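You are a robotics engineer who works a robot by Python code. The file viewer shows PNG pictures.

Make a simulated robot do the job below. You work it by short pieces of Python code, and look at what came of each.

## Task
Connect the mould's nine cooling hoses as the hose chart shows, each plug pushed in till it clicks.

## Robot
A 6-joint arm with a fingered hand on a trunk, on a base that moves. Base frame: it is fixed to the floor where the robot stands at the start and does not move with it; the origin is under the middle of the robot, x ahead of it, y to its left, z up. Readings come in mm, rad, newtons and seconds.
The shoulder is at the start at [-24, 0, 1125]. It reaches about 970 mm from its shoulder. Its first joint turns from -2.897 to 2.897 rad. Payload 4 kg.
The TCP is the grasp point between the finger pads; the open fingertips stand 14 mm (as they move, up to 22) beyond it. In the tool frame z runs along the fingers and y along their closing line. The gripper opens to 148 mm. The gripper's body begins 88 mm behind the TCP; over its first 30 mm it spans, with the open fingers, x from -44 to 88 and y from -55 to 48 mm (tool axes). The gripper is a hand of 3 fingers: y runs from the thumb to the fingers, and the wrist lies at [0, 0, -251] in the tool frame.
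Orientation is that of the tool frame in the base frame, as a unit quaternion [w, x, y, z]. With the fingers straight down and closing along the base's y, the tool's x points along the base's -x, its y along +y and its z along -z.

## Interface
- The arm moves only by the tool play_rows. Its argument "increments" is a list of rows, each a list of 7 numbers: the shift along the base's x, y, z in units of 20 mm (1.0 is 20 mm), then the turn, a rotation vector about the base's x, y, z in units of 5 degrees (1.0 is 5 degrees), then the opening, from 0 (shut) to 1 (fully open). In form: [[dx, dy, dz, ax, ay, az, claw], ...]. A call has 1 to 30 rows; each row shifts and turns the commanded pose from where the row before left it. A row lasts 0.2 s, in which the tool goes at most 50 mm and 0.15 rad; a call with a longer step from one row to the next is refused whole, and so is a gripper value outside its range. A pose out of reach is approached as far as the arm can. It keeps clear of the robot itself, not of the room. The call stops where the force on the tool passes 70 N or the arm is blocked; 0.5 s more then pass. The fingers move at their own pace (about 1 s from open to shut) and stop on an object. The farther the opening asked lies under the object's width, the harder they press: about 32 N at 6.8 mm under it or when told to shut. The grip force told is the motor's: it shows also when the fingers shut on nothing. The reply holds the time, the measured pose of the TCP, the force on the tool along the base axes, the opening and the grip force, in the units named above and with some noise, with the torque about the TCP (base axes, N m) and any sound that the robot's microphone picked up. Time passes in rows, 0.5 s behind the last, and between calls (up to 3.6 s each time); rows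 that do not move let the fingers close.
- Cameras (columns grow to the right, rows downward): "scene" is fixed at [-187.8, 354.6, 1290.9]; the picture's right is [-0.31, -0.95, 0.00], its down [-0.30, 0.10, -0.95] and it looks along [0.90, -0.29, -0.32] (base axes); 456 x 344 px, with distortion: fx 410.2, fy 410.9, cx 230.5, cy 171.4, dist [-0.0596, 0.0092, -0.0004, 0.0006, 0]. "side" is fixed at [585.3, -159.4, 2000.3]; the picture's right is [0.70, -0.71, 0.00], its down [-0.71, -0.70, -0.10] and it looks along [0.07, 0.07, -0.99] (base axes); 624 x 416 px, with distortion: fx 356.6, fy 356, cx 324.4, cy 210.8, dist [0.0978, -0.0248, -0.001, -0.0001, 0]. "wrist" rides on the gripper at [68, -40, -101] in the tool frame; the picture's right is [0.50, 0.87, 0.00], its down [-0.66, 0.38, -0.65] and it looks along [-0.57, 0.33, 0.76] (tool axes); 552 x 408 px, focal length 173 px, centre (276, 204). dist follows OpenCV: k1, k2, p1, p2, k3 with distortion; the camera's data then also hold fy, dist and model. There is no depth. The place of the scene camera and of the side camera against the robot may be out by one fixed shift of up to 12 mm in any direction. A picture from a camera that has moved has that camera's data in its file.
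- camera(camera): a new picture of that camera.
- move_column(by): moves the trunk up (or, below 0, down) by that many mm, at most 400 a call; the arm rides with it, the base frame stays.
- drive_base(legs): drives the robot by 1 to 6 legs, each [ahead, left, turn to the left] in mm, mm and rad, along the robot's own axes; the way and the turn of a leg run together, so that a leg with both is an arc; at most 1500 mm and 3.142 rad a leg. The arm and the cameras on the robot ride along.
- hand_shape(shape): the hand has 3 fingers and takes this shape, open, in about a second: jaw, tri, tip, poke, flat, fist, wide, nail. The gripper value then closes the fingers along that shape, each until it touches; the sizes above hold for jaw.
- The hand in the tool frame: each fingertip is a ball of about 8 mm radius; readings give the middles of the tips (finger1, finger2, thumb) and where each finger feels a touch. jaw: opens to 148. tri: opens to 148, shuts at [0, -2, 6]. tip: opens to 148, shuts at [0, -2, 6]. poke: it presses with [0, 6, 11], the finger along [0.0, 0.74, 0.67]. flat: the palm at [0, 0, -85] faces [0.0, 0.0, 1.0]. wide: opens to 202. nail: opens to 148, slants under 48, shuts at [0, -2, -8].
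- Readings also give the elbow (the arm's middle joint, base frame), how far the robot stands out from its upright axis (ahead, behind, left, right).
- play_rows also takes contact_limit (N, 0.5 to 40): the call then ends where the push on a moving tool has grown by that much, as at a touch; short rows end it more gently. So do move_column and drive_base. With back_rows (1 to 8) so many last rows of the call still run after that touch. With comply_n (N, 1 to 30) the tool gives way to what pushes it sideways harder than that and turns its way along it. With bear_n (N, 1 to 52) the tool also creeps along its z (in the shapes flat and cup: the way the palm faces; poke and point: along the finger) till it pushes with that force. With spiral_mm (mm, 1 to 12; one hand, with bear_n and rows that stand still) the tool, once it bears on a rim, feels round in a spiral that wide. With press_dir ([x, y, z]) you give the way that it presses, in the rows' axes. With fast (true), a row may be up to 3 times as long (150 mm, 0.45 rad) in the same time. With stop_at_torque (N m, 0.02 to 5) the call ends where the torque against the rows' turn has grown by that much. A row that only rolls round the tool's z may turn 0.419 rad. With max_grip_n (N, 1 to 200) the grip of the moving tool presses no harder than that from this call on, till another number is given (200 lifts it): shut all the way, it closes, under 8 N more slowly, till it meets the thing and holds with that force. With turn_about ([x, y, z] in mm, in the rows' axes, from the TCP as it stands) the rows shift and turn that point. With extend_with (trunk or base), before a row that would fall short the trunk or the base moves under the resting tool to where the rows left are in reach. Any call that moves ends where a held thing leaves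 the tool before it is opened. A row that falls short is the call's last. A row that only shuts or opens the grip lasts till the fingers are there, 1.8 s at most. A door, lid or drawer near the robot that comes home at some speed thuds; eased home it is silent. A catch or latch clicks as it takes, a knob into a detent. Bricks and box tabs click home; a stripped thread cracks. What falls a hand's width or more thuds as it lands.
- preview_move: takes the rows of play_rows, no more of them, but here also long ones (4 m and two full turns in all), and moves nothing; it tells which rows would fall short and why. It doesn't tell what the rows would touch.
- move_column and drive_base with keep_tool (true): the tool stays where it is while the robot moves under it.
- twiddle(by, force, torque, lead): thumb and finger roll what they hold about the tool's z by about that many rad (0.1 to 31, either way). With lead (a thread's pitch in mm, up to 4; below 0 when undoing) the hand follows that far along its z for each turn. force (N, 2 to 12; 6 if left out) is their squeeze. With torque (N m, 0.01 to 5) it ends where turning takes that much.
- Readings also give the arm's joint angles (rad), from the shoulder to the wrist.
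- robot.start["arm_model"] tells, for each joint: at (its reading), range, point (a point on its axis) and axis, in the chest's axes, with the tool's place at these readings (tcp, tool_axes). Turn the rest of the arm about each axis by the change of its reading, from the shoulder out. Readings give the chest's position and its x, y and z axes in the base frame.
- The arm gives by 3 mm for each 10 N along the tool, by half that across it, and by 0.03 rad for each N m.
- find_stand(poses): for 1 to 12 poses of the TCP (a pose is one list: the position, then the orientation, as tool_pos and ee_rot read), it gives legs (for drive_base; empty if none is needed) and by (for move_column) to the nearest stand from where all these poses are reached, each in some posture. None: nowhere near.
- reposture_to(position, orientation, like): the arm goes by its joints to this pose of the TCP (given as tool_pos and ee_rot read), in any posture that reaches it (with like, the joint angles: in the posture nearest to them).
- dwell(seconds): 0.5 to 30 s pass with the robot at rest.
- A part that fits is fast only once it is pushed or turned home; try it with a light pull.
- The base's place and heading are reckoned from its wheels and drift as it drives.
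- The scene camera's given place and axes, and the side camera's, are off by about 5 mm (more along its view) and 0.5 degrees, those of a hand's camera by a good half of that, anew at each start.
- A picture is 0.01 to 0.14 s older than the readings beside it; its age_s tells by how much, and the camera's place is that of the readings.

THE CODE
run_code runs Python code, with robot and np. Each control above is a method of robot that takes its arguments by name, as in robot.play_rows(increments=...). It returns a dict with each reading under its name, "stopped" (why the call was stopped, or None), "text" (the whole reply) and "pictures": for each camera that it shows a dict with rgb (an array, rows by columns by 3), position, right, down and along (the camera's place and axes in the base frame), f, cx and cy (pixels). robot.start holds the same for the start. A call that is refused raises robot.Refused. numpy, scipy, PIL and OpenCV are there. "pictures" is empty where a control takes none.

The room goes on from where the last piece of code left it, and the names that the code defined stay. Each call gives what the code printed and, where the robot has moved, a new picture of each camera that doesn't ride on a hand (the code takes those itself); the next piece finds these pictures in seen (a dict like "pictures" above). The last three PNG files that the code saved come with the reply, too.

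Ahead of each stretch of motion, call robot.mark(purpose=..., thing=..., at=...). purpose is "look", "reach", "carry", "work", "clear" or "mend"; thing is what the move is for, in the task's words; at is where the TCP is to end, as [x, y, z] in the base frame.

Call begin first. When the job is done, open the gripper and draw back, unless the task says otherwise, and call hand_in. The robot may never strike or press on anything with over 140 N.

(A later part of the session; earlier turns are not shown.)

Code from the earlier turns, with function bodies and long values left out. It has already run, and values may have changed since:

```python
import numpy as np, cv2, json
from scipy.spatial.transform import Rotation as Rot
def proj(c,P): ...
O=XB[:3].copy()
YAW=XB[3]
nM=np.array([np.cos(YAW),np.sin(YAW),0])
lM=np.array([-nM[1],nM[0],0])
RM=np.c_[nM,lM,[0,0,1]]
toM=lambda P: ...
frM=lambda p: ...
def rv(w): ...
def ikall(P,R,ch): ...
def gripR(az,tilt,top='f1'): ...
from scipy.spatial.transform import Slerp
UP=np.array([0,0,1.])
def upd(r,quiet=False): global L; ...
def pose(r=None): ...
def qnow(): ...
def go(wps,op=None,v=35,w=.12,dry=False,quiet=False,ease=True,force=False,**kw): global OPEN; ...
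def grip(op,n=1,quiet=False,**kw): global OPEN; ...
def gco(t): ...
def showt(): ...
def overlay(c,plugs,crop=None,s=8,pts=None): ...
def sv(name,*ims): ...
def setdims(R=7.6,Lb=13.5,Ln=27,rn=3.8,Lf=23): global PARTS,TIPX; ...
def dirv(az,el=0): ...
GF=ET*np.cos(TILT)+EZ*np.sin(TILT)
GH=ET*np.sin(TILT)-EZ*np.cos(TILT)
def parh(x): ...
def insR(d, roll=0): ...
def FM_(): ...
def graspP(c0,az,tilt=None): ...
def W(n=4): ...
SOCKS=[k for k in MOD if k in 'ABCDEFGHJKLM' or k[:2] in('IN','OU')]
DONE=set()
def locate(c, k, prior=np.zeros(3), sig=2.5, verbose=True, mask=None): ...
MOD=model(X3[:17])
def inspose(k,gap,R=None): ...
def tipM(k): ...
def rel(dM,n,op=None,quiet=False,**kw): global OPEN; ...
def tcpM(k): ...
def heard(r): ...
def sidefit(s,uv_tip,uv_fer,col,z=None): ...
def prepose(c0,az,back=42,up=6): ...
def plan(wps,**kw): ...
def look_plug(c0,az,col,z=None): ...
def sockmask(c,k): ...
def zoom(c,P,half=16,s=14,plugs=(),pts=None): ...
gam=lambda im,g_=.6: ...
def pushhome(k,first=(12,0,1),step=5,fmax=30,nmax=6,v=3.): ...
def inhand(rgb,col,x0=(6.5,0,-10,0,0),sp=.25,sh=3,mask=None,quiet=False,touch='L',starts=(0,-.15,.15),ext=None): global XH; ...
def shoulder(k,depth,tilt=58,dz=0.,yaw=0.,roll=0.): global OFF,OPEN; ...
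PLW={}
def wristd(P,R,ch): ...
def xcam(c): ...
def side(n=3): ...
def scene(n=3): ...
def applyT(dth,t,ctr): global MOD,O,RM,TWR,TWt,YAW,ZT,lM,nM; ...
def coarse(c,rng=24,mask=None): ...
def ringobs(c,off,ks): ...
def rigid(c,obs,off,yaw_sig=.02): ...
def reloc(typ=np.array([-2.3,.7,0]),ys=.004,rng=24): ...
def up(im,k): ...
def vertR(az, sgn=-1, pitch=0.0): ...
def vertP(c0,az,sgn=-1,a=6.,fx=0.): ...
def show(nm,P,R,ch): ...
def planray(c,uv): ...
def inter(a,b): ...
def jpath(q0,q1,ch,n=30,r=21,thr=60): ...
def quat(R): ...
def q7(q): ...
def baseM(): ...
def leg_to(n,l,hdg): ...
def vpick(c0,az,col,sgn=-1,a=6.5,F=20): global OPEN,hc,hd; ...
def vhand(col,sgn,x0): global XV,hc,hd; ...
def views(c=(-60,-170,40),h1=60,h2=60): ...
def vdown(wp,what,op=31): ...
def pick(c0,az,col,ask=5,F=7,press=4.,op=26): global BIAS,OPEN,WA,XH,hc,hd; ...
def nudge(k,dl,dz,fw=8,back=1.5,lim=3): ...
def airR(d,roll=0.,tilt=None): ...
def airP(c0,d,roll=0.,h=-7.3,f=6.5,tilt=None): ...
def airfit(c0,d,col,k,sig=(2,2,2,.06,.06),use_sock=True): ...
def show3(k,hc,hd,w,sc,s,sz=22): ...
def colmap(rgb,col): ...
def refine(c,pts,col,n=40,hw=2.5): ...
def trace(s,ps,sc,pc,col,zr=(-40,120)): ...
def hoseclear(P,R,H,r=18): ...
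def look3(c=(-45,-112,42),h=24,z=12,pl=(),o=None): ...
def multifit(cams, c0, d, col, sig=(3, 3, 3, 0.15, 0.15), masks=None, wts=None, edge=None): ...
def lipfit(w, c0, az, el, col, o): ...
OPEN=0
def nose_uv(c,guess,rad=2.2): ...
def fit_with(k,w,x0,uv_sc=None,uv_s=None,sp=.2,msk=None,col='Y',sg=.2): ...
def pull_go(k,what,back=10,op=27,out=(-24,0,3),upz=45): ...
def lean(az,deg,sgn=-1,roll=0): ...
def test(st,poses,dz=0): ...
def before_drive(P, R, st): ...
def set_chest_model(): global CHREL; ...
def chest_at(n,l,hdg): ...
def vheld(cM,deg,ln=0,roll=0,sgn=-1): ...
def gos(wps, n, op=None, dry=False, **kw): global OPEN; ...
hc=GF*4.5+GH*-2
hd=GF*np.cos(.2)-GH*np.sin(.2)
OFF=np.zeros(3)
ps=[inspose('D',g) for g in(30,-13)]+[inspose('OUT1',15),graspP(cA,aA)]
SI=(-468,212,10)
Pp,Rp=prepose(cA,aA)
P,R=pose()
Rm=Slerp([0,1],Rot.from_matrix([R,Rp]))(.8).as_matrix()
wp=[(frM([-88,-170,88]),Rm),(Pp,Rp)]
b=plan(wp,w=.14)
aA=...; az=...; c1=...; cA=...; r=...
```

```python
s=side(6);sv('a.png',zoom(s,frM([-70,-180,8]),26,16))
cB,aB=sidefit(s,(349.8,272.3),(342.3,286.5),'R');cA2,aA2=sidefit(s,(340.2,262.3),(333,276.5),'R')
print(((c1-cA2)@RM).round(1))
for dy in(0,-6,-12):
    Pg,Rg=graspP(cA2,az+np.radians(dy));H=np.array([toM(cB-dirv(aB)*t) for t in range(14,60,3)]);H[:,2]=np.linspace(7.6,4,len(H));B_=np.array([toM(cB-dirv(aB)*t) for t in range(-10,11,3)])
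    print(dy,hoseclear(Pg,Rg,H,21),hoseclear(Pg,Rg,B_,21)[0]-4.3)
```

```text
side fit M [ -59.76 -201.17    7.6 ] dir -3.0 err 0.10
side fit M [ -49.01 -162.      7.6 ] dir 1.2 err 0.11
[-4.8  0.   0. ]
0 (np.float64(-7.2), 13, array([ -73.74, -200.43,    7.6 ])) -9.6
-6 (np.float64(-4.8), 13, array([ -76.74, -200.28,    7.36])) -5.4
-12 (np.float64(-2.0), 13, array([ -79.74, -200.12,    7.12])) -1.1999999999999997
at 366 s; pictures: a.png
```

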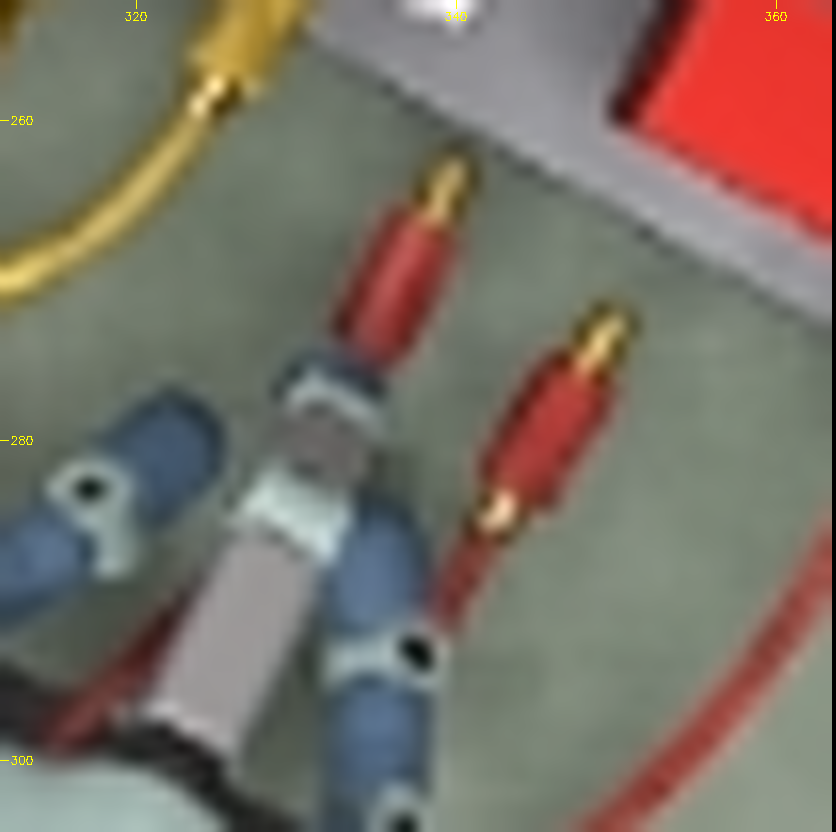

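```python
applyT(0,RM@np.array([-3,0,0]),O)
COL='R';FC=5.5
im=pick(c1,az+np.radians(-9),'R',ask=7,F=4.5,press=2.);sv('a.png',im)
P,R=pose();print(toM(P+R@hc),np.degrees(np.arctan2(*(((R@hd)@RM)[1::-1]))))
```

```text
STOPPED stopped in row 5: the force on the tool changed by as much as was asked; the commanded pose now lies on the row's line, as far along as the tool got
down: TCP-Pg [-0.7 -0.6  1.7] F [-0.9 -0.3  2.1]
tips(f,s,h) [[18.7, -0.3, 12.3], [-2.9, 18.2, -11.8], [-2.4, -17.3, -11.5]] touch [None, None, [2.5, -17.3, -21.3]]
grip 4.8 15.6 [-0.3  0.4  2.1] None tcp z 18.7
tips(f,s,h) [[8.5, 0.8, 5.3], [1.0, 13.8, -8.6], [0.1, -12.8, -9.2]] touch [None, [-0.1, 8.8, -9.7], [1.2, -8.6, -12.4]]
in hand [  5.08  -1.35 -10.04] yaw,pitch [-9.87  0.21] tip [32.18 -6.06 -9.94] alts [(0.032, 0.2)] res [-1.93]
[ -51.26 -160.94    8.71] 2.2925950311034216
at 370 s; pictures: scene, side, a.png
```

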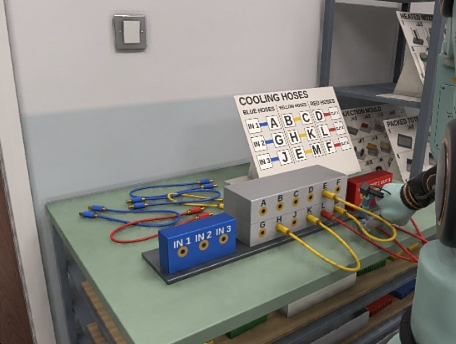

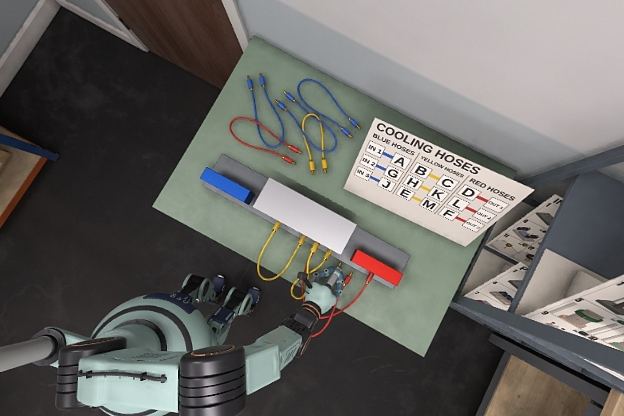

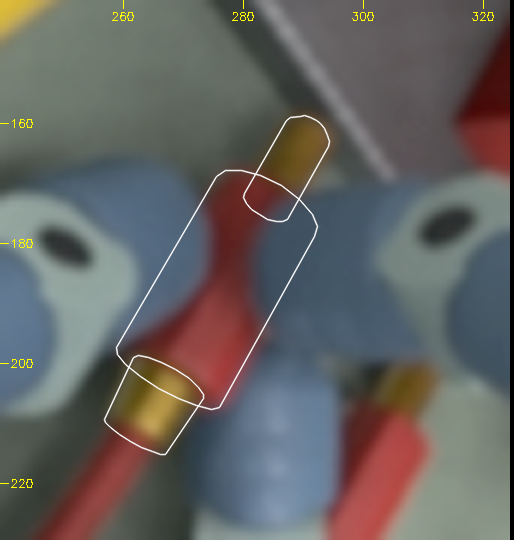

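```python
def to_lip(dn,dl,dyaw=0.,what='',op=25):
    P,R=pose();R2=rv(UP*np.radians(dyaw))@R;c=P+R@hc;at=lambda v,R_:(c+RM@np.array(v,float)-R_@hc,R_)
    robot.mark(purpose='carry',thing=what+', plug onto the lip for a firm grip',at=list(map(float,at([dn,dl,9],R2)[0])))
    r=go([at([1,0,12],R),at([dn*.7,dl*.7,14],R2),at([dn,dl,12],R2),at([dn,dl,9.5],R2)],v=9,quiet=True);print(r['stopped'],FM_());showt()
    r=grip(op/148,1,quiet=True)
def liplook(col,k='F',l0=-163):
    P,R=pose();w=W(5);s=side(5);c=P+R@hc;d=R@hd
    cL,dL=lipfit(w,c-OFF,np.arctan2(d[1],d[0]),.1,col,OFF);print('in tool',gco((cL-P)@R),gco(dL@R),'tcp',toM(P))
    sv('a.png',gam(overlay(w,[(cL,dL)],(235,125,335,225),7,proj(w,[frM([-15,l0+l,7.5])+OFF for l in(-25,-15,15,25)])),.7),gam(zoom(s,cL-OFF,20,17,plugs=[(cL-OFF,dL)]),.8));return cL,dL
OFF=RM@np.array([-2.3,.7,1.2])
to_lip(29,2,-3,'red hose D-OUT1');cL,dL=liplook('R')
```

```text
None [-3.78 -0.45  1.5 ]
tips(f,s,h) [[9.7, 0.8, 5.2], [1.3, 14.4, -7.8], [-1.0, -14.3, -9.4]] touch [None, [-1.2, 7.5, -10.2], [-0.5, -8.4, -10.8]]
lip fit [ -23.9 -163.7   14.3] [-4.6  6.5] e 0.051
in tool [  2.88   1.29 -13.73] [ 0.99 -0.08  0.11] tcp [ -28.83 -161.45   29.23]
at 374 s; pictures: scene, side, a.png
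```

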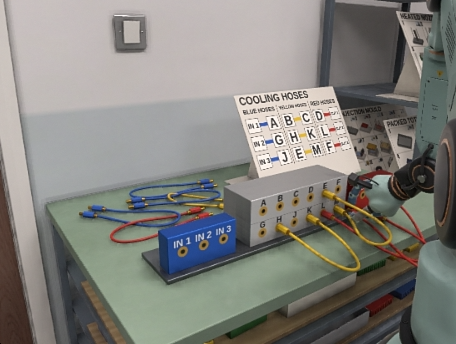

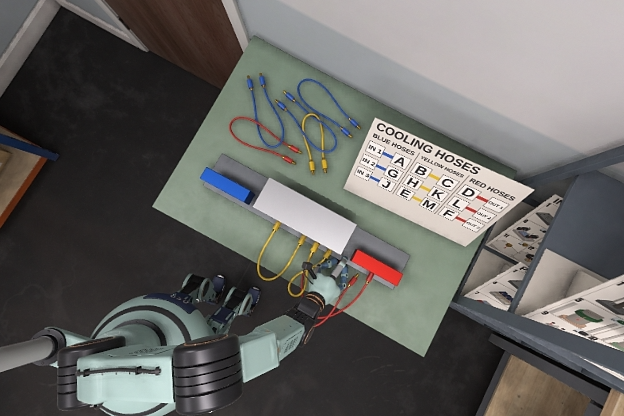

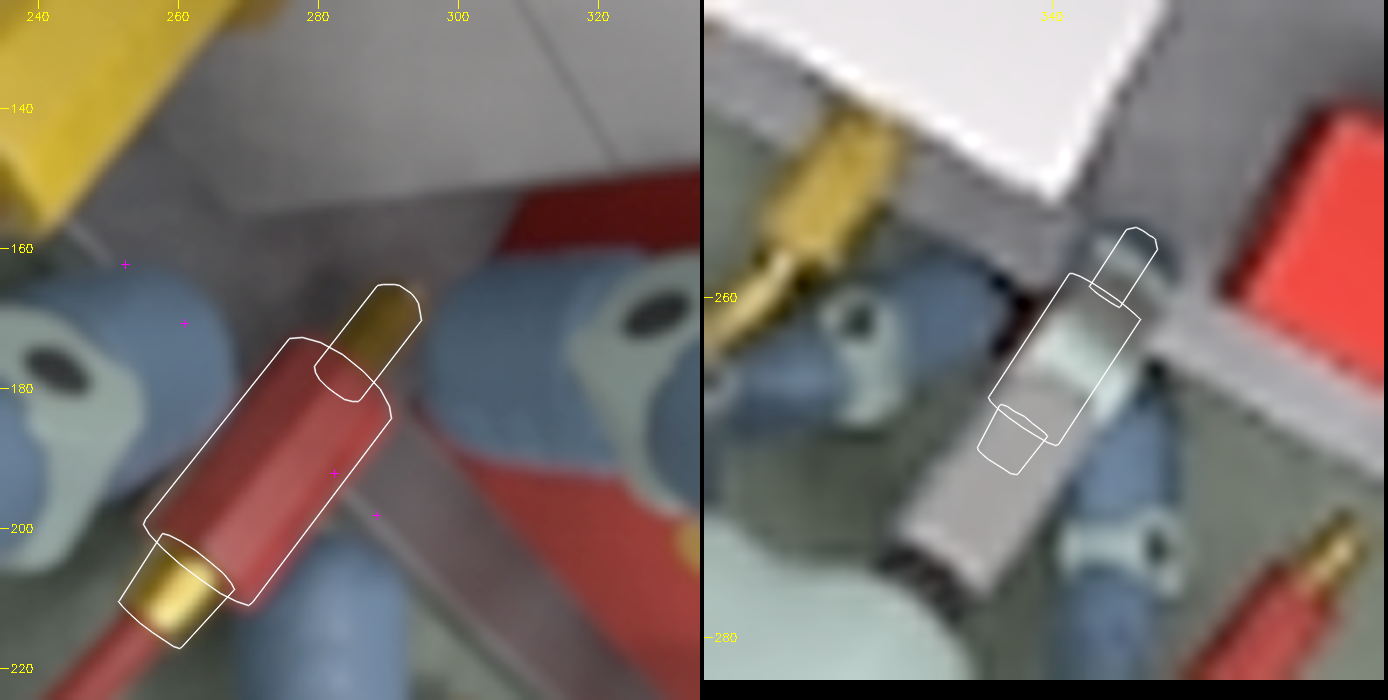

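```python
applyT(0,RM@np.array([-2.5,0,0]),O)
def lipgrip(cL,dL,col,f=5.5,dyaw=0.):
    global hc,hd,OPEN
    P,R=pose();R2=gripR(np.arctan2(dL[1],dL[0])+np.radians(dyaw),np.radians(51));Pg=cL-R2@(GF*f+GH*-6)
    P1=Pg.copy();P1[2]=min(P[2],Pg[2]+5)
    r=go([(P1,R2),(Pg+UP,R2),(Pg-5*UP,R2)],v=4,w=.06,ease=False,contact_limit=5,quiet=True);print('down',toM(pose()[0]),((pose()[0]-Pg)@RM).round(1),FM_());showt()
    OPEN=0;r=upd(robot.play_rows(increments=[[0,0,-1/20,0,0,0,0]]+[[0,0,0,0,0,0,0]]*3,max_grip_n=18),True);print(r['gripper_force'],r['grip_width'],FM_());showt()
    w=W(3);hc,hd,im=inhand(w['rgb'],col,x0=(f+1,0,-3,0,-.1),sp=.2,starts=(0,));return im
robot.mark(purpose='reach',thing='red hose D-OUT1, firm grip on plug',at=list(map(float,cL)))
im=lipgrip(cL,dL,'R',6,-1);sv('a.png',im)
```

```text
STOPPED stopped in row 4: the force on the tool changed by as much as was asked; the commanded pose now lies on the row's line, as far along as the tool got
down [ -27.48 -161.11   21.33] [ 2.3  1.3 -0. ] [-0.67 -0.85 -0.4 ]
tips(f,s,h) [[17.6, -0.1, 11.3], [-3.2, 17.8, -11.6], [-2.7, -18.1, -12.3]] touch []
12.7 14.4 [-0.58 -0.14 -0.03]
tips(f,s,h) [[11.5, 0.7, 7.1], [0.9, 13.4, -8.9], [-0.5, -11.7, -10.0]] touch [[8.4, -0.3, 2.4], [-0.0, 7.6, -7.8], [0.1, -7.8, -7.6]]
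in hand [-0.28 -0.23 -4.76] yaw,pitch [ 33.95 -38.22] tip [ 17.64  11.84 -21.77] alts [(0.549, -38.2)] res [ 0.07 -6.01]
at 377 s; pictures: scene, side, a.png
```

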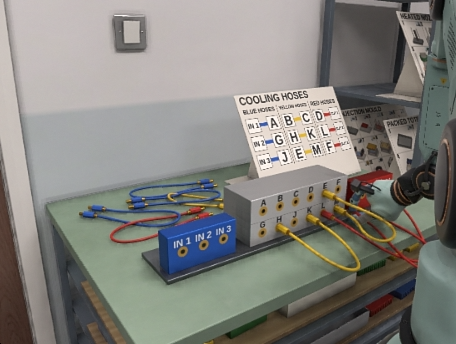

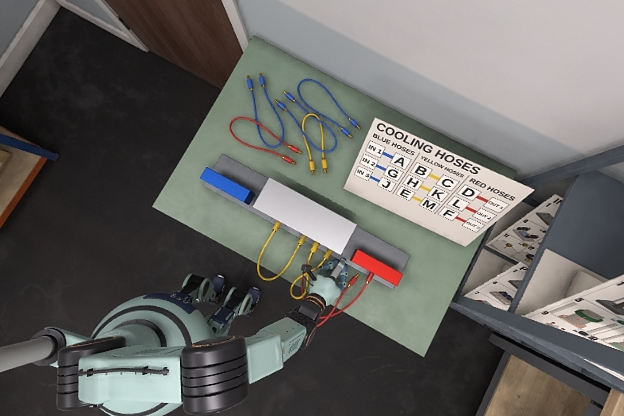

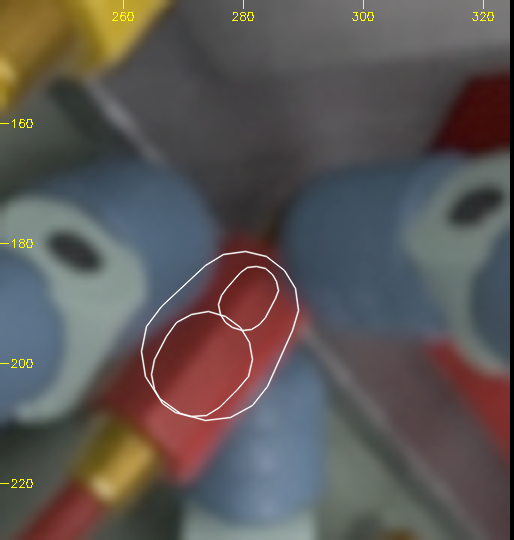

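```python
w=W(5);hc,hd,im=inhand(w['rgb'],'R',x0=(-4,0,-4.5,0,0),sp=.06,starts=(0,));P,R=pose();print(toM(P+R@hc-OFF),(R@hd)@RM)
s=side(5);sv('a.png',im,gam(zoom(s,P,20,15,plugs=[(P+R@hc-OFF,R@hd)]),.8))
```

```text
in hand [-4.72  0.31 -5.36] yaw,pitch [-1.04  5.21] tip [22.66 -0.19 -2.86] alts [(0.022, 5.2)] res [0.85 1.34]
[ -29.98 -160.83   13.08] [ 0.99 -0.09  0.11]
at 377 s; pictures: a.png
```

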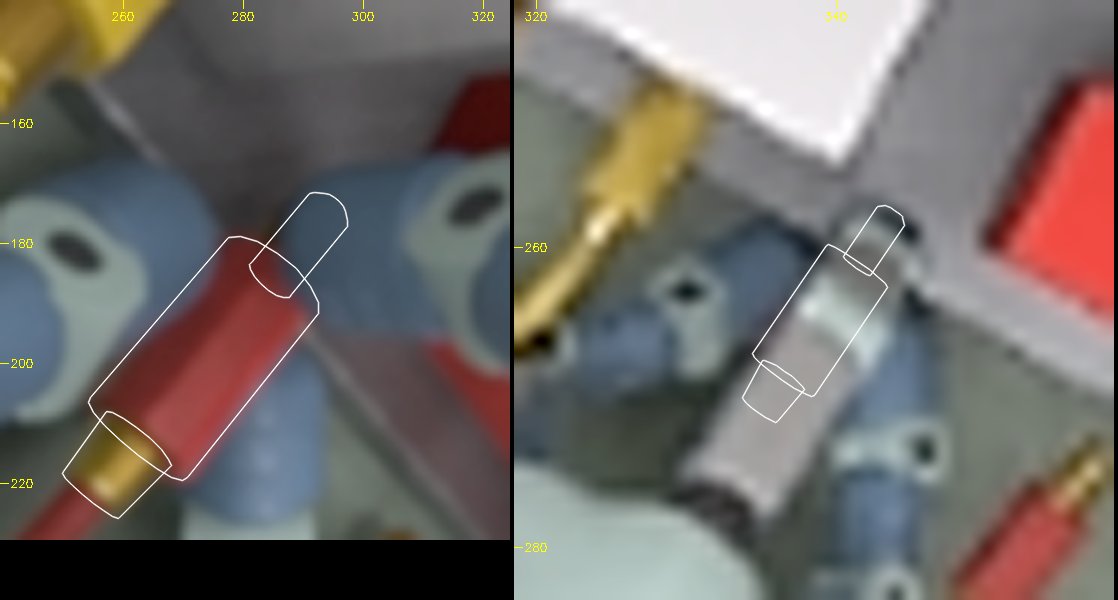

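```python
P,R=pose();rowM=lambda v,op:[float(x) for x in np.r_[RM@np.array(v,float)/20,0,0,0,op]]
op=25/148
rows=[rowM([1,0,5],0),rowM([6,-.5,1.5],0),rowM([6,-.5,-.5],0),rowM([0,0,0],op),rowM([-6.5,0,0],op),rowM([-6.5,0,-2],op),rowM([0,0,-4],op),rowM([0,0,-.5],op),rowM([0,0,0],0),rowM([0,0,0],0),rowM([0,0,0],0)]
OPEN=0;r=upd(robot.play_rows(increments=rows,max_grip_n=18),True);print(r['stopped'],r['gripper_force'],r['grip_width'],FM_(),toM(pose()[0]));showt()
w=W(4);hc,hd,im=inhand(w['rgb'],'R',x0=(5,0,-3.5,0,-.05),sp=.1,starts=(0,));sv('a.png',im)
```

```text
None 17.9 13.8 [-0.1  -0.18  0.96] [ -28.24 -161.2    19.33]
tips(f,s,h) [[14.5, -1.5, 10.0], [1.6, 11.6, -7.4], [0.3, -10.0, -7.3]] touch [[15.1, -0.5, 4.9], [0.9, 6.5, -4.8], [0.8, -5.4, -4.2]]
in hand [ 6.38  0.9  -1.39] yaw,pitch [-3.66 -2.43] tip [33.8  -0.86 -2.55] alts [(0.065, -2.4)] res [1.99 1.07]
at 380 s; pictures: scene, side, a.png
```

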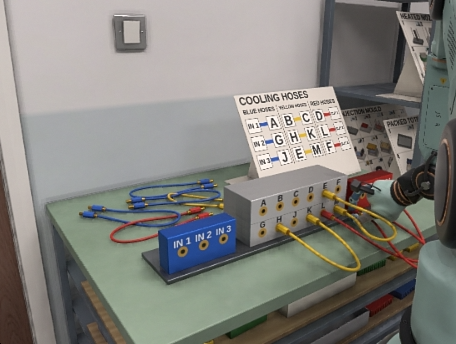

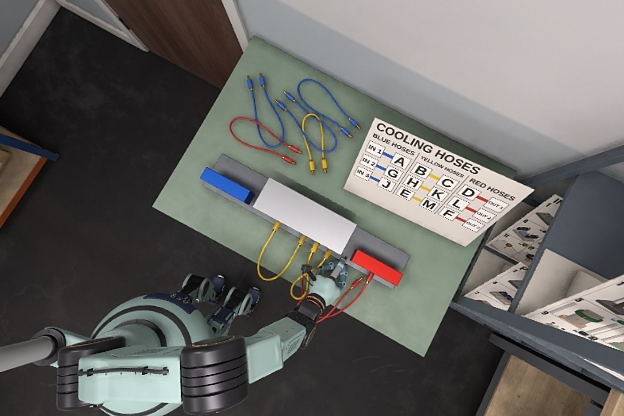

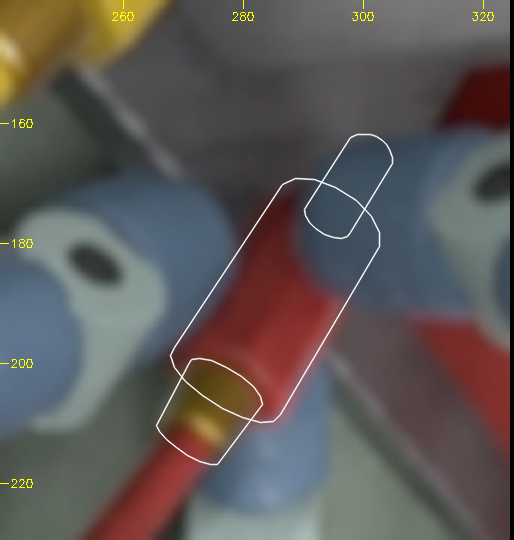

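```python
k='D';OFF=RM@np.array([-2.8,.3,1.2]);P,R=pose();Ri=insR(parh([5,0,-1.5,-.03,-.12])[1]);hc,hd=parh([5,.3,-1.5,-.03,-.12]);Pi,Ri=inspose(k,14,Ri)
robot.mark(purpose='carry',thing='red hose D-OUT1, plug to D',at=list(map(float,Pi)))
sl=Slerp([0,1],Rot.from_matrix([R,Ri]))
wp=[(P+RM@np.array([-10,0,18.]),R),(frM([-54,-160,80]),sl(.3).as_matrix()),(frM([-55,-115,117]),sl(.6).as_matrix()),(frM([-54,-50,117]),sl(.9).as_matrix()),(Pi+12*UP-2*nM,Ri),(Pi,Ri)]
b=plan(wp,v=18,r=14)
r=go(wp,v=18,quiet=True);print(r['stopped'],r['gripper_force'],r['grip_width']);showt()
w=W(4);sc=scene();s=side(4);OFF=locate(w,k,OFF)
hc,hd,_=inhand(w['rgb'],'R',x0=[5,.3,-1.5,-.03,-.12],sp=.1,mask=sockmask(w,k),starts=(0,));print(tipM(k),(pose()[1]@hd)@RM)
sv('a.png',*show3(k,hc,hd,w,sc,s));sv('b.png',gam(overlay(w,[],(255,145,325,220),10,proj(w,[MOD[k]+OFF])),.7),gam(zoom(sc,MOD[k]-14*nM,10,36),.8))
```

```text
rows 16 ikerr 0.0002 margin 0.12 maxstep 0.05 minJ6 0.81 qend [ 0.99  0.67  2.44  2.34  1.04 -2.05]
clear {'mould': (13.4, 'sph3', 'row0'), 'red': (13.1, 'sph3', 'row0'), 'plate': (2.8, 'sph20', 'row0'), 'table': (2.1, 'sph21', 'row0'), 'plugM': (6.8, 'sph24', 'row1'), 'plugE': (14.9, 'sph10', 'row12')}
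None 18.1 14.1
tips(f,s,h) [[12.3, 0.7, 8.6], [-0.3, 10.8, -9.7], [-0.7, -9.8, -7.5]] touch [[14.4, 0.3, 2.8], [0.2, 6.8, -4.8], [-0.3, -3.9, -5.1]]
rings [('B', [-0.0, 0.4], np.float64(10.03), 33), ('C', [0.5, 0.7], np.float64(9.93), 48), ('J', [0.4, 1.1], np.float64(9.97), 48)] off M [-1.69  0.16 -0.31] res 0.5 dP [-0.24 -1.03  2.59]
in hand [ 5.87  2.94 -3.71] yaw,pitch [ 0.09 -9.23] tip [33.02  2.98 -8.12] alts [(0.06, -9.2)] res [ 4.2  -0.84]
[-13.74  -3.76  -3.21] [ 1.   -0.03 -0.04]
at 384 s; pictures: scene, side, a.png, b.png
```

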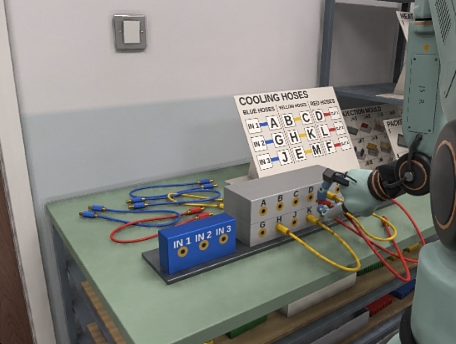

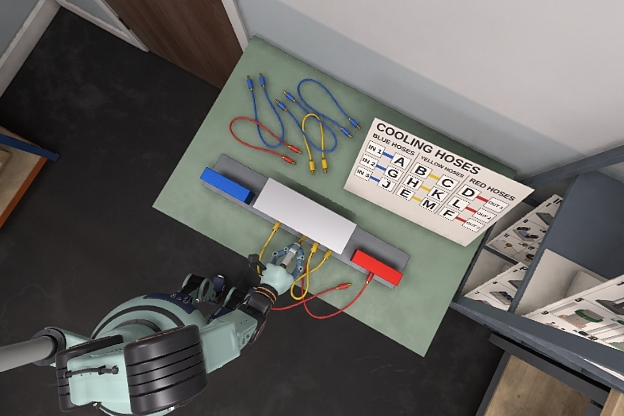

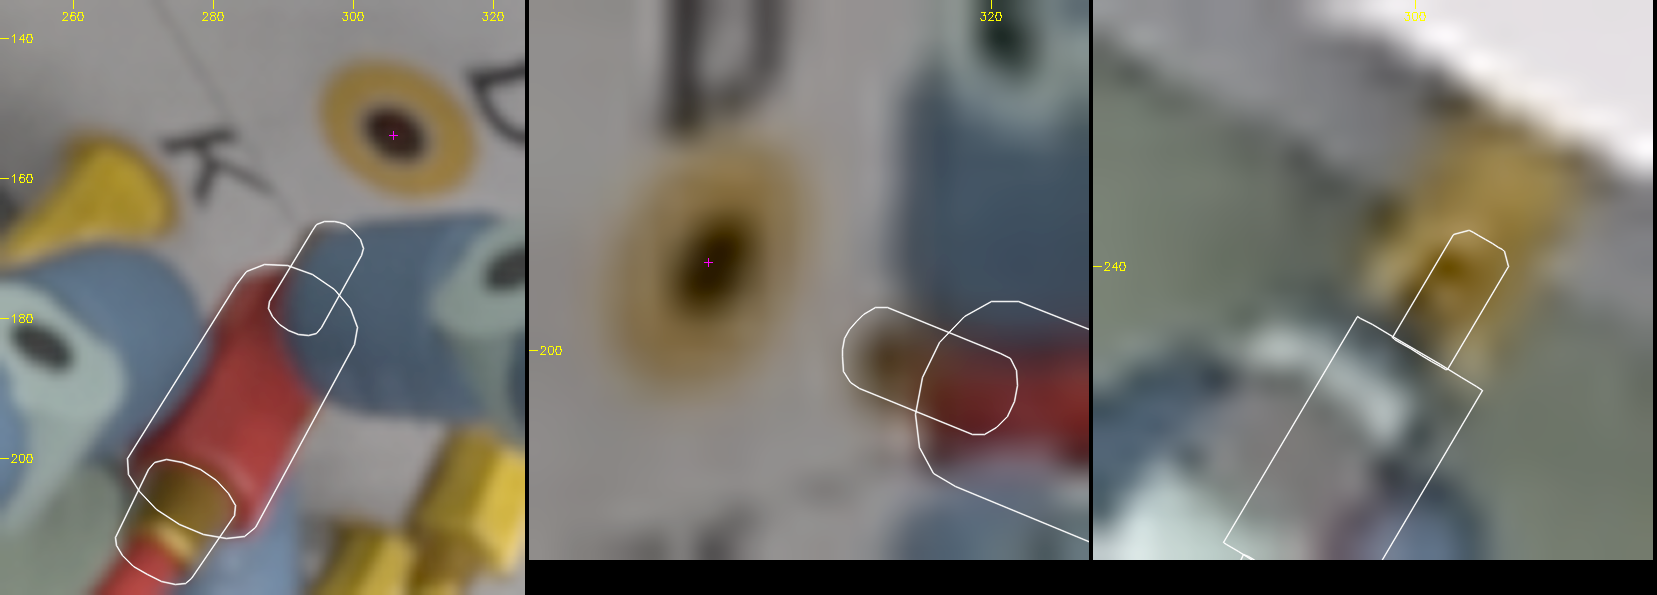

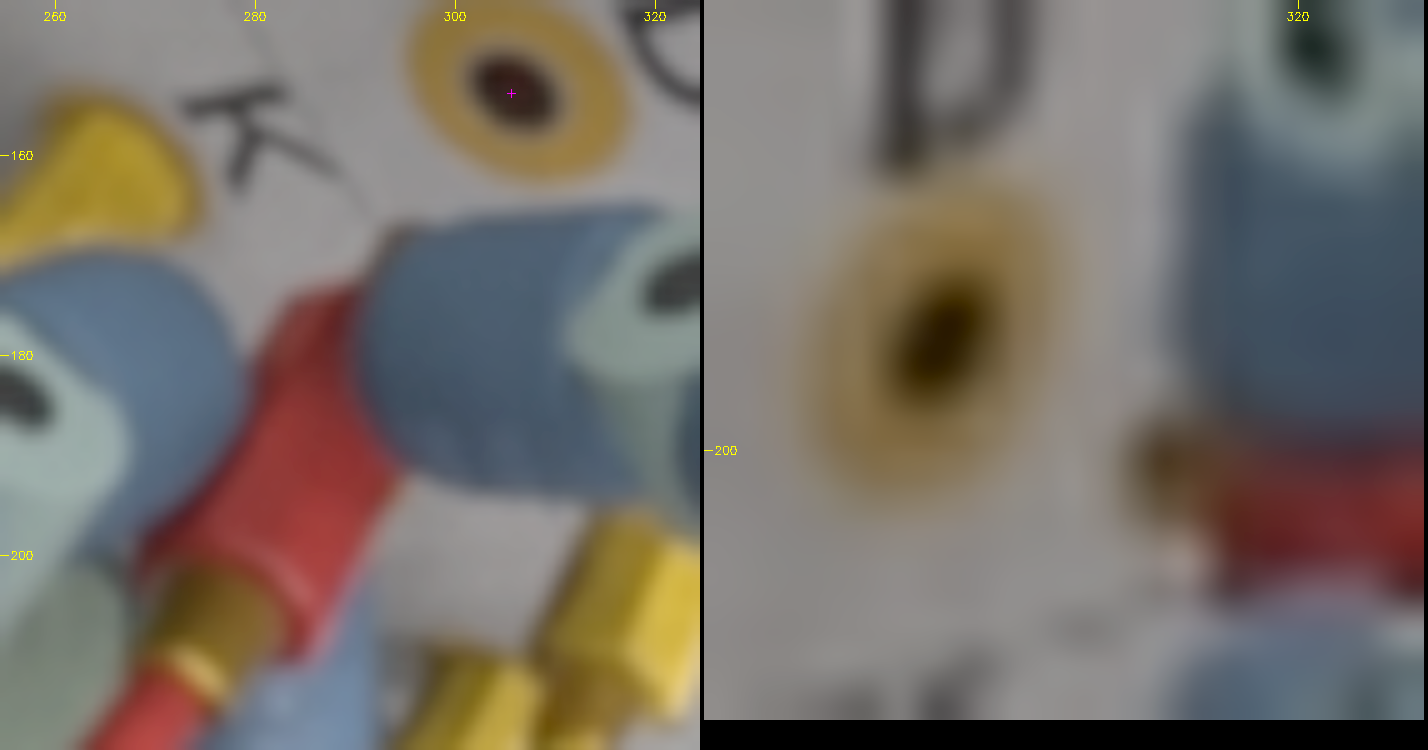

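```python
hc,hd,XH=fit_with(k,w,[4,1,-2.5,0,-.18],uv_sc=np.array([316.5,200.4]),uv_s=np.array([301.3,239.4]),col='R')
sv('a.png',*show3(k,hc,hd,w,sc,s))
for d_ in (nM,lM,UP):print(proj(w,[MOD[k]+OFF+d_])[0]-proj(w,[MOD[k]+OFF])[0],proj(sc,[MOD[k]+d_])[0]-proj(sc,[MOD[k]])[0])
```

```text
in hand [ 4.45  2.25 -2.83] [  2.46 -12.58] e 0.060 res [-2.23 -0.22  2.77  0.64] tip [-15.41  -4.13  -4.12] axis [ 0.99 -0.07 -0.1 ]
[ 0.44 -0.74] [-0.32 -0.14]
[-0.48 -0.93] [-0.32  0.09]
[ 0.98 -0.19] [ 0.03 -0.41]
at 384 s; pictures: a.png
```

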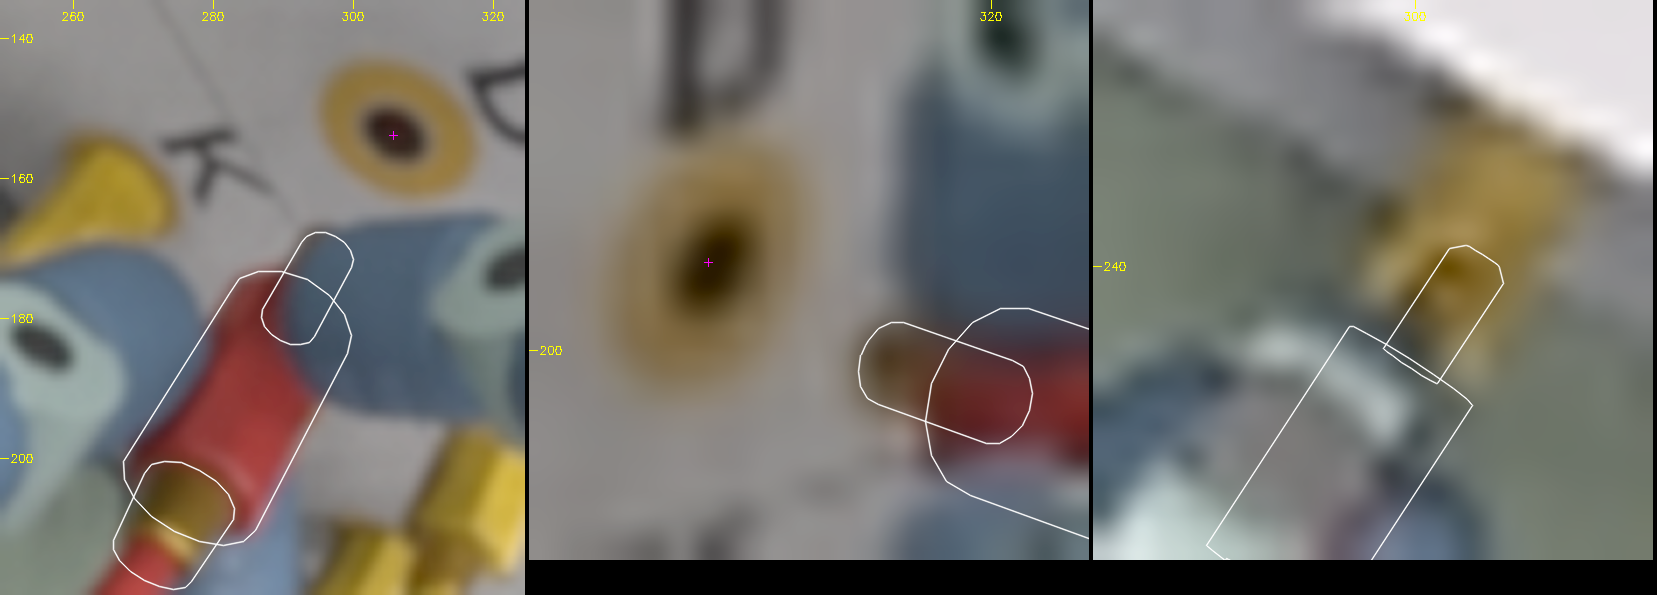

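```python
def set_tip(corr,yaw,pitch):
    global hc,hd
    P,R=pose();tipw=P+R@(hc+TIPX*hd)+RM@np.array(corr,float);dw=dirv(YAW+np.radians(yaw),np.radians(pitch));hd=R.T@dw;hc=R.T@(tipw-P)-TIPX*hd
def approach(k,what,gap=5.5,frac=.85):
    global OFF,w,sc,s
    P,R=pose();v=R@hd;ax=np.cross(v,nM);Ri=rv(ax/np.linalg.norm(ax)*np.arcsin(np.linalg.norm(ax))*frac)@R
    Pi=MOD[k]+OFF-gap*nM-Ri@(hc+TIPX*hd)
    robot.mark(purpose='work',thing=what+', plug into '+k,at=list(map(float,Pi+19*nM)))
    r=go([(Pi,Ri)],v=5,w=.05,quiet=True)
    w=W(4);sc=scene();s=side(4);OFF=locate(w,k,OFF);print(tipM(k));sv('a.png',*show3(k,hc,hd,w,sc,s));sv('b.png',gam(overlay(w,[],(265,145,325,210),11,proj(w,[MOD[k]+OFF])),.7),gam(zoom(sc,MOD[k]-8*nM,10,36),.8))
set_tip([0,1.2,0],-3,-5.5);approach('D','red hose D-OUT1')
```

```text
rings [('B', [0.7, 1.0], np.float64(10.2), 43), ('C', [0.4, 1.3], np.float64(10.08), 48), ('D', [0.5, 1.6], np.float64(9.93), 14), ('G', [0.9, 0.1], np.float64(10.25), 25), ('J', [0.2, 0.8], np.float64(10.12), 48)] off M [-2.24  0.87  1.97] res 1.9 dP [-1.28 -1.97  0.4 ]
[-5.63 -0.98 -0.36]
at 385 s; pictures: scene, side, a.png, b.png
```

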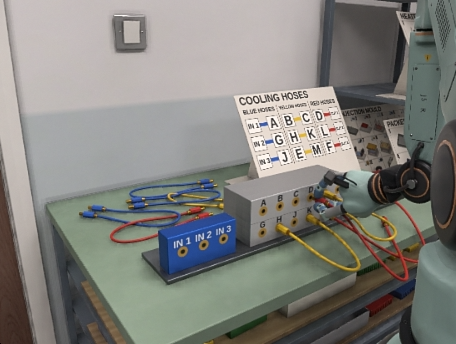

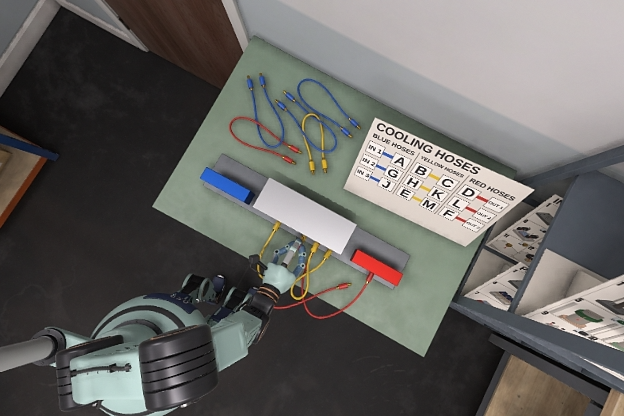

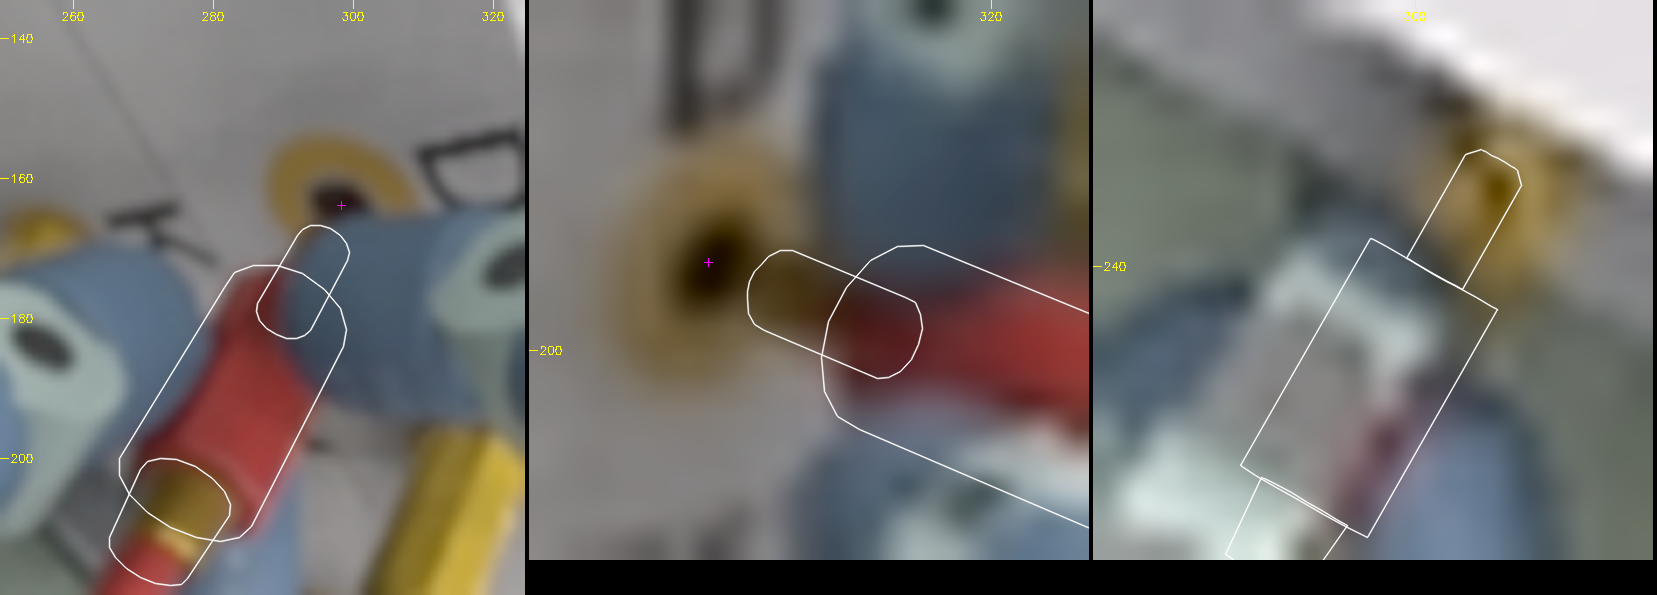

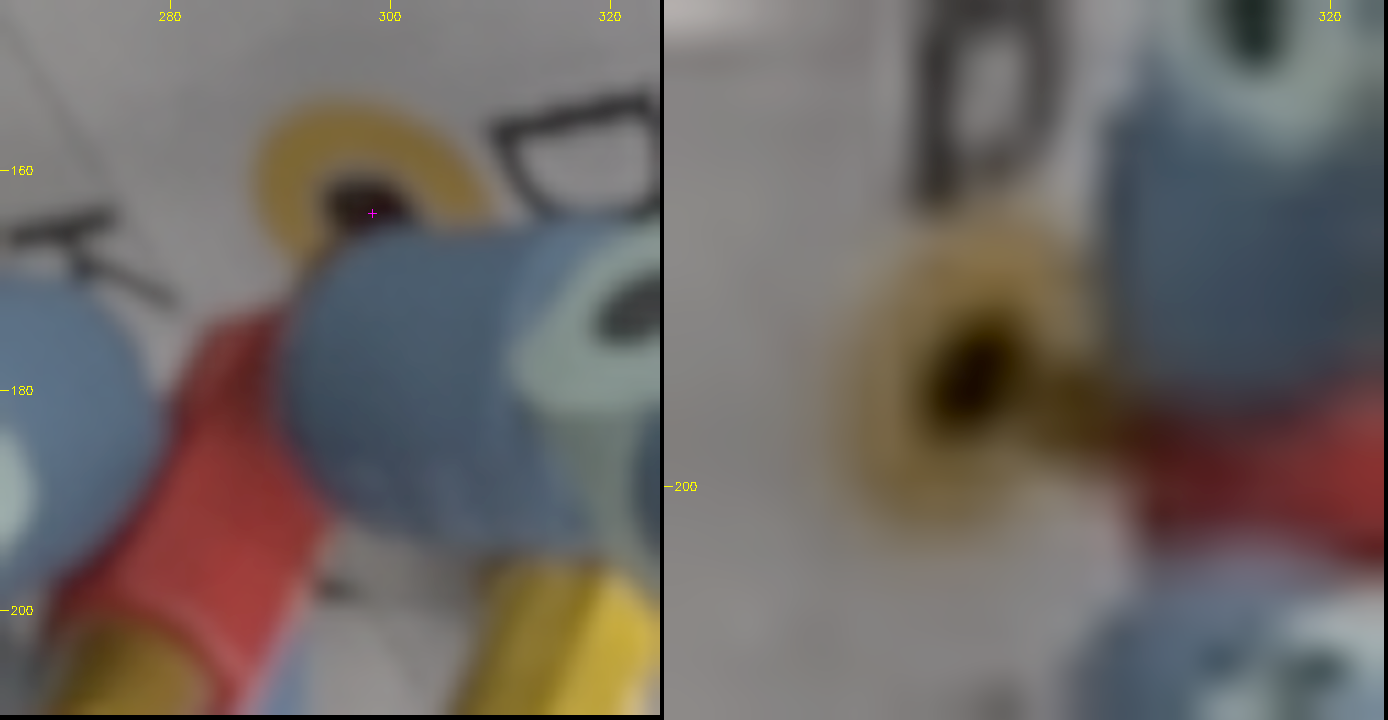

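```python
def push_in(k,dl=0.,dz=0.,fmax=24):
    P,R=pose();t=tipM(k);c=np.array([0,-t[1]+dl,-t[2]+dz])
    r=go([(P+RM@(c+[-t[0]-2,0,0]),R),(P+RM@(c+[-t[0]+12,0,0]),R)],v=2.5,ease=False,contact_limit=9,quiet=True)
    t=tipM(k);F=FM_();print('in',t.round(1),F.round(1),heard(r),r['gripper_force'])
    if heard(r):return True
    if t[0]<3:print('RIM');return False
    for i in range(4):
        d=[min(8,max(3,15.5-tipM(k)[0])) if i==0 else 3,np.clip(.3*F[1],-1,1),np.clip(.3*F[2],-1,1)]
        r=rel(d,3 if i==0 else 1,quiet=True);F=FM_();print(i,tipM(k).round(1),F.round(1),heard(r),r['gripper_force'])
        if heard(r):return True
        if F[0]<-fmax:break
    return False
snap=push_in('D',-.2,0);showt()
w=W(4);sc=scene();s=side(4);sv('a.png',*show3(k,hc,hd,w,sc,s))
```

```text
STOPPED stopped in row 8: the force on the tool changed by as much as was asked; the commanded pose now lies on the row's line, as far along as the tool got
in [ 7.1 -0.4 -0.8] [ 1.4 -1.  -1.6] [] 18.3
0 [ 9.6  0.7 -1. ] [-13.5  -3.1  -2.2] [] 17.8
1 [10.9 -0.4 -2.6] [-16.9  -2.9  -0.6] [] 17.7
2 [12.8 -2.  -0.4] [-17.5  -1.7  -0.4] [] 17.7
3 [17.  -1.6 -0.3] [-14.7  -0.7   0.4] [] 17.6
tips(f,s,h) [[9.7, 0.1, 8.6], [-2.4, 8.6, -10.2], [-1.0, -9.9, -6.9]] touch [[11.8, -0.2, 4.4], [-1.9, 6.0, -7.3], [-1.0, -5.4, -5.0]]
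at 390 s; pictures: scene, side, a.png
```

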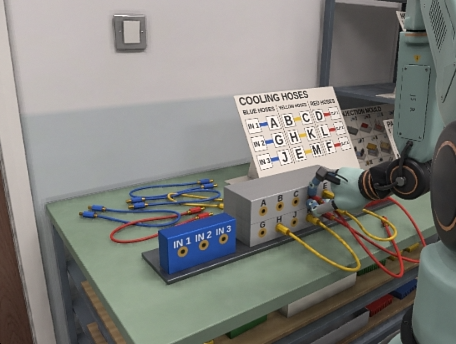

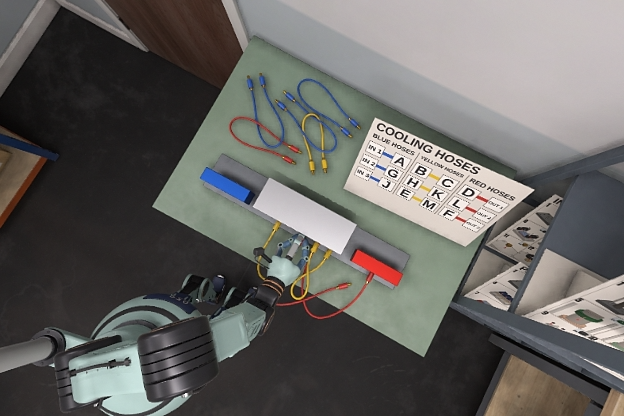

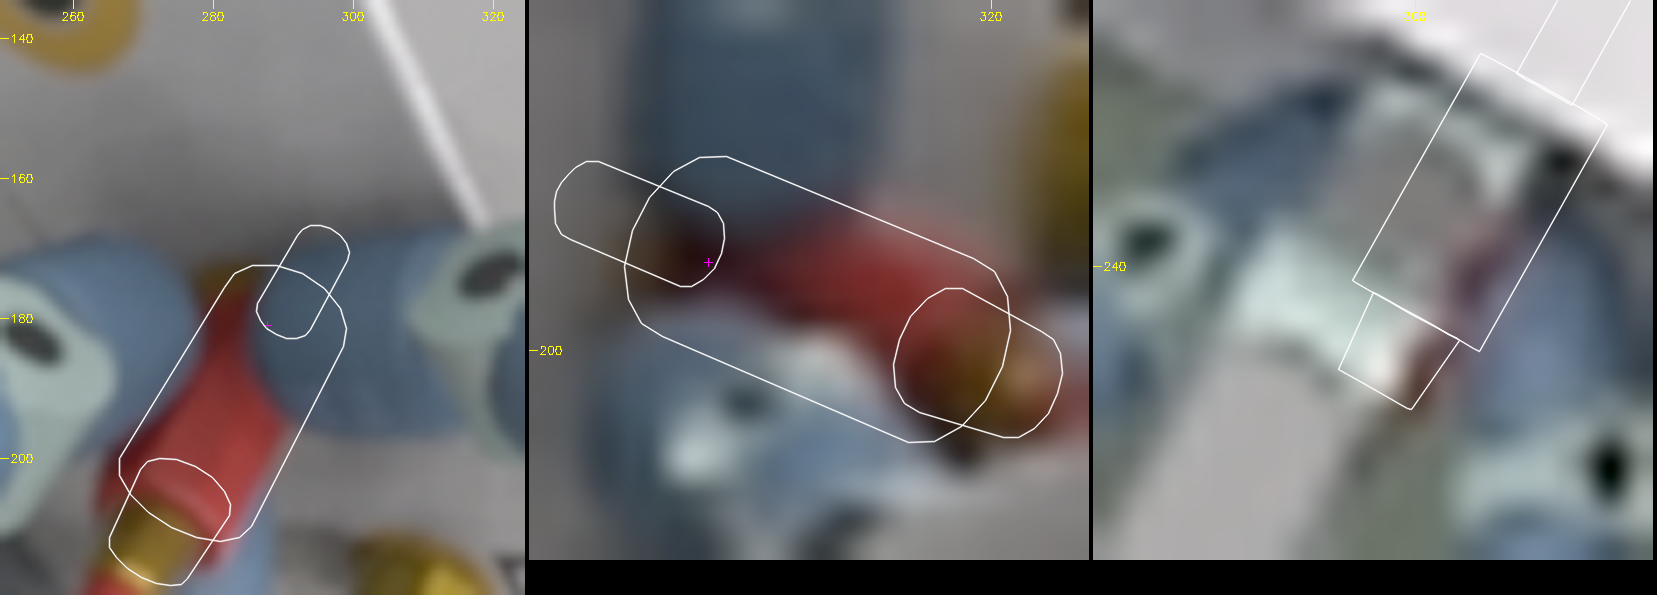

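```python
COL='R';im,ok=shoulder('D',11);print(ok)
if ok:
    snap=pushhome('D',(12,0,2.5));print('snap',snap)
sv('a.png',im,overlay(W(2),[],(245,125,335,215),6))
```

```text
stuck depth 10.8 yaw -3.1 pitch -1.1 e 0.053 shoulder err [-6.3  0.8  1. ] [-1.3 -0.4  0.6]
closed [-0.5 -0.1 -0. ] 5.7 9.3
tips(f,s,h) [[8.3, -0.7, 5.3], [0.6, 13.9, -8.7], [0.9, -8.0, -7.0]] touch [[12.7, 1.6, -2.2], [0.5, 7.0, -7.9], [2.1, -0.6, -6.6]]
True
0 tcp [-34.    2.9  11. ] F [-15.5   0.3  -0.9] grip 8.5 9.4 ['heard: snap'] 
snap True
at 394 s; pictures: scene, side, a.png
```

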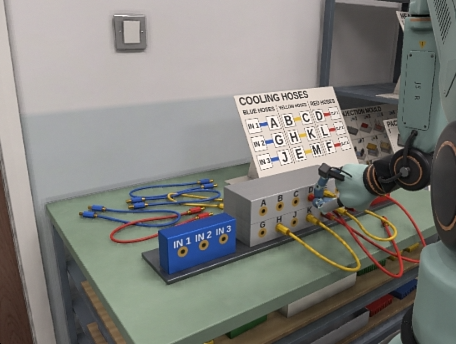

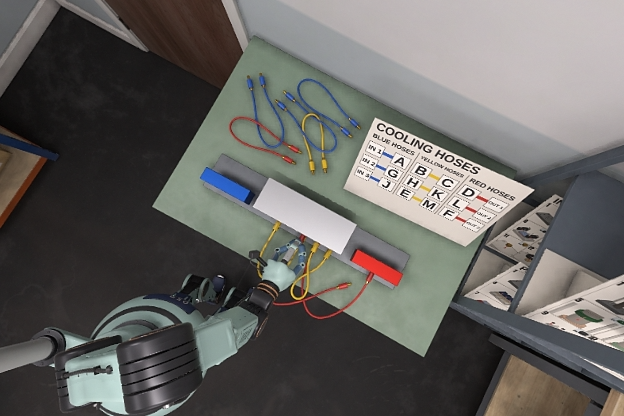

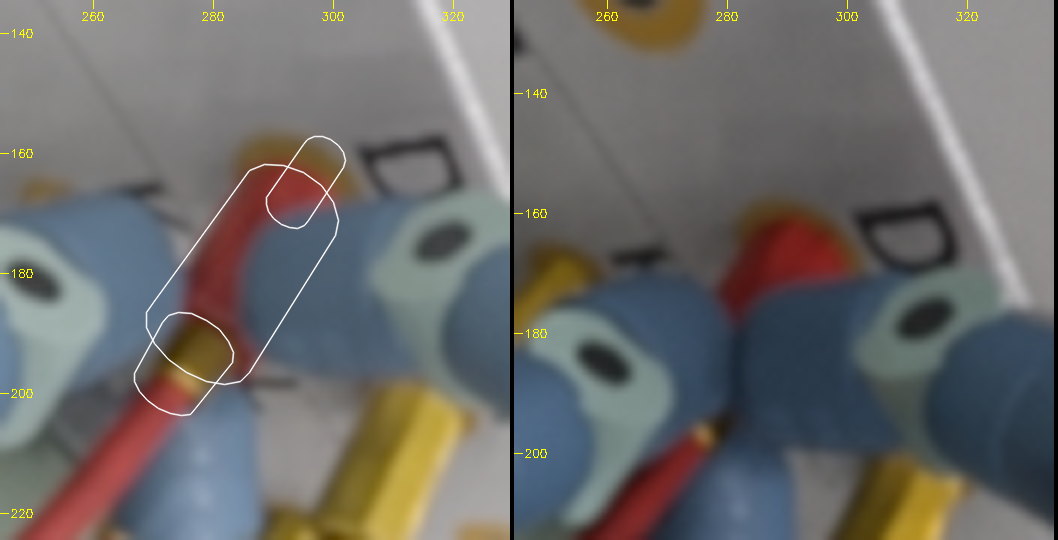

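```python
import inspect, types
names=[k for k,v in list(globals().items()) if isinstance(v,types.FunctionType)]
print(FM_(),tcpM('D'))
DONE.add('D')
im=pull_go('D','red hose D-OUT1',13,op=24)
print(toM(pose()[0]),FM_(),qnow())
sc,s,w=views((-60,-130,40),60,70)
sv('c.png',im)
```

```text
[-15.55   0.32  -0.9 ] [-34.02   2.91  11.05]
pull [-36.7   1.7  12.2] [4.9 0.7 0. ] []
[-74.98 -20.81 137.93] [ 0.23 -0.28 -1.7 ] [ 1.07  0.49  2.51  2.19  1.   -1.96]
at 398 s; pictures: scene, side, a.png, b.png, c.png
```

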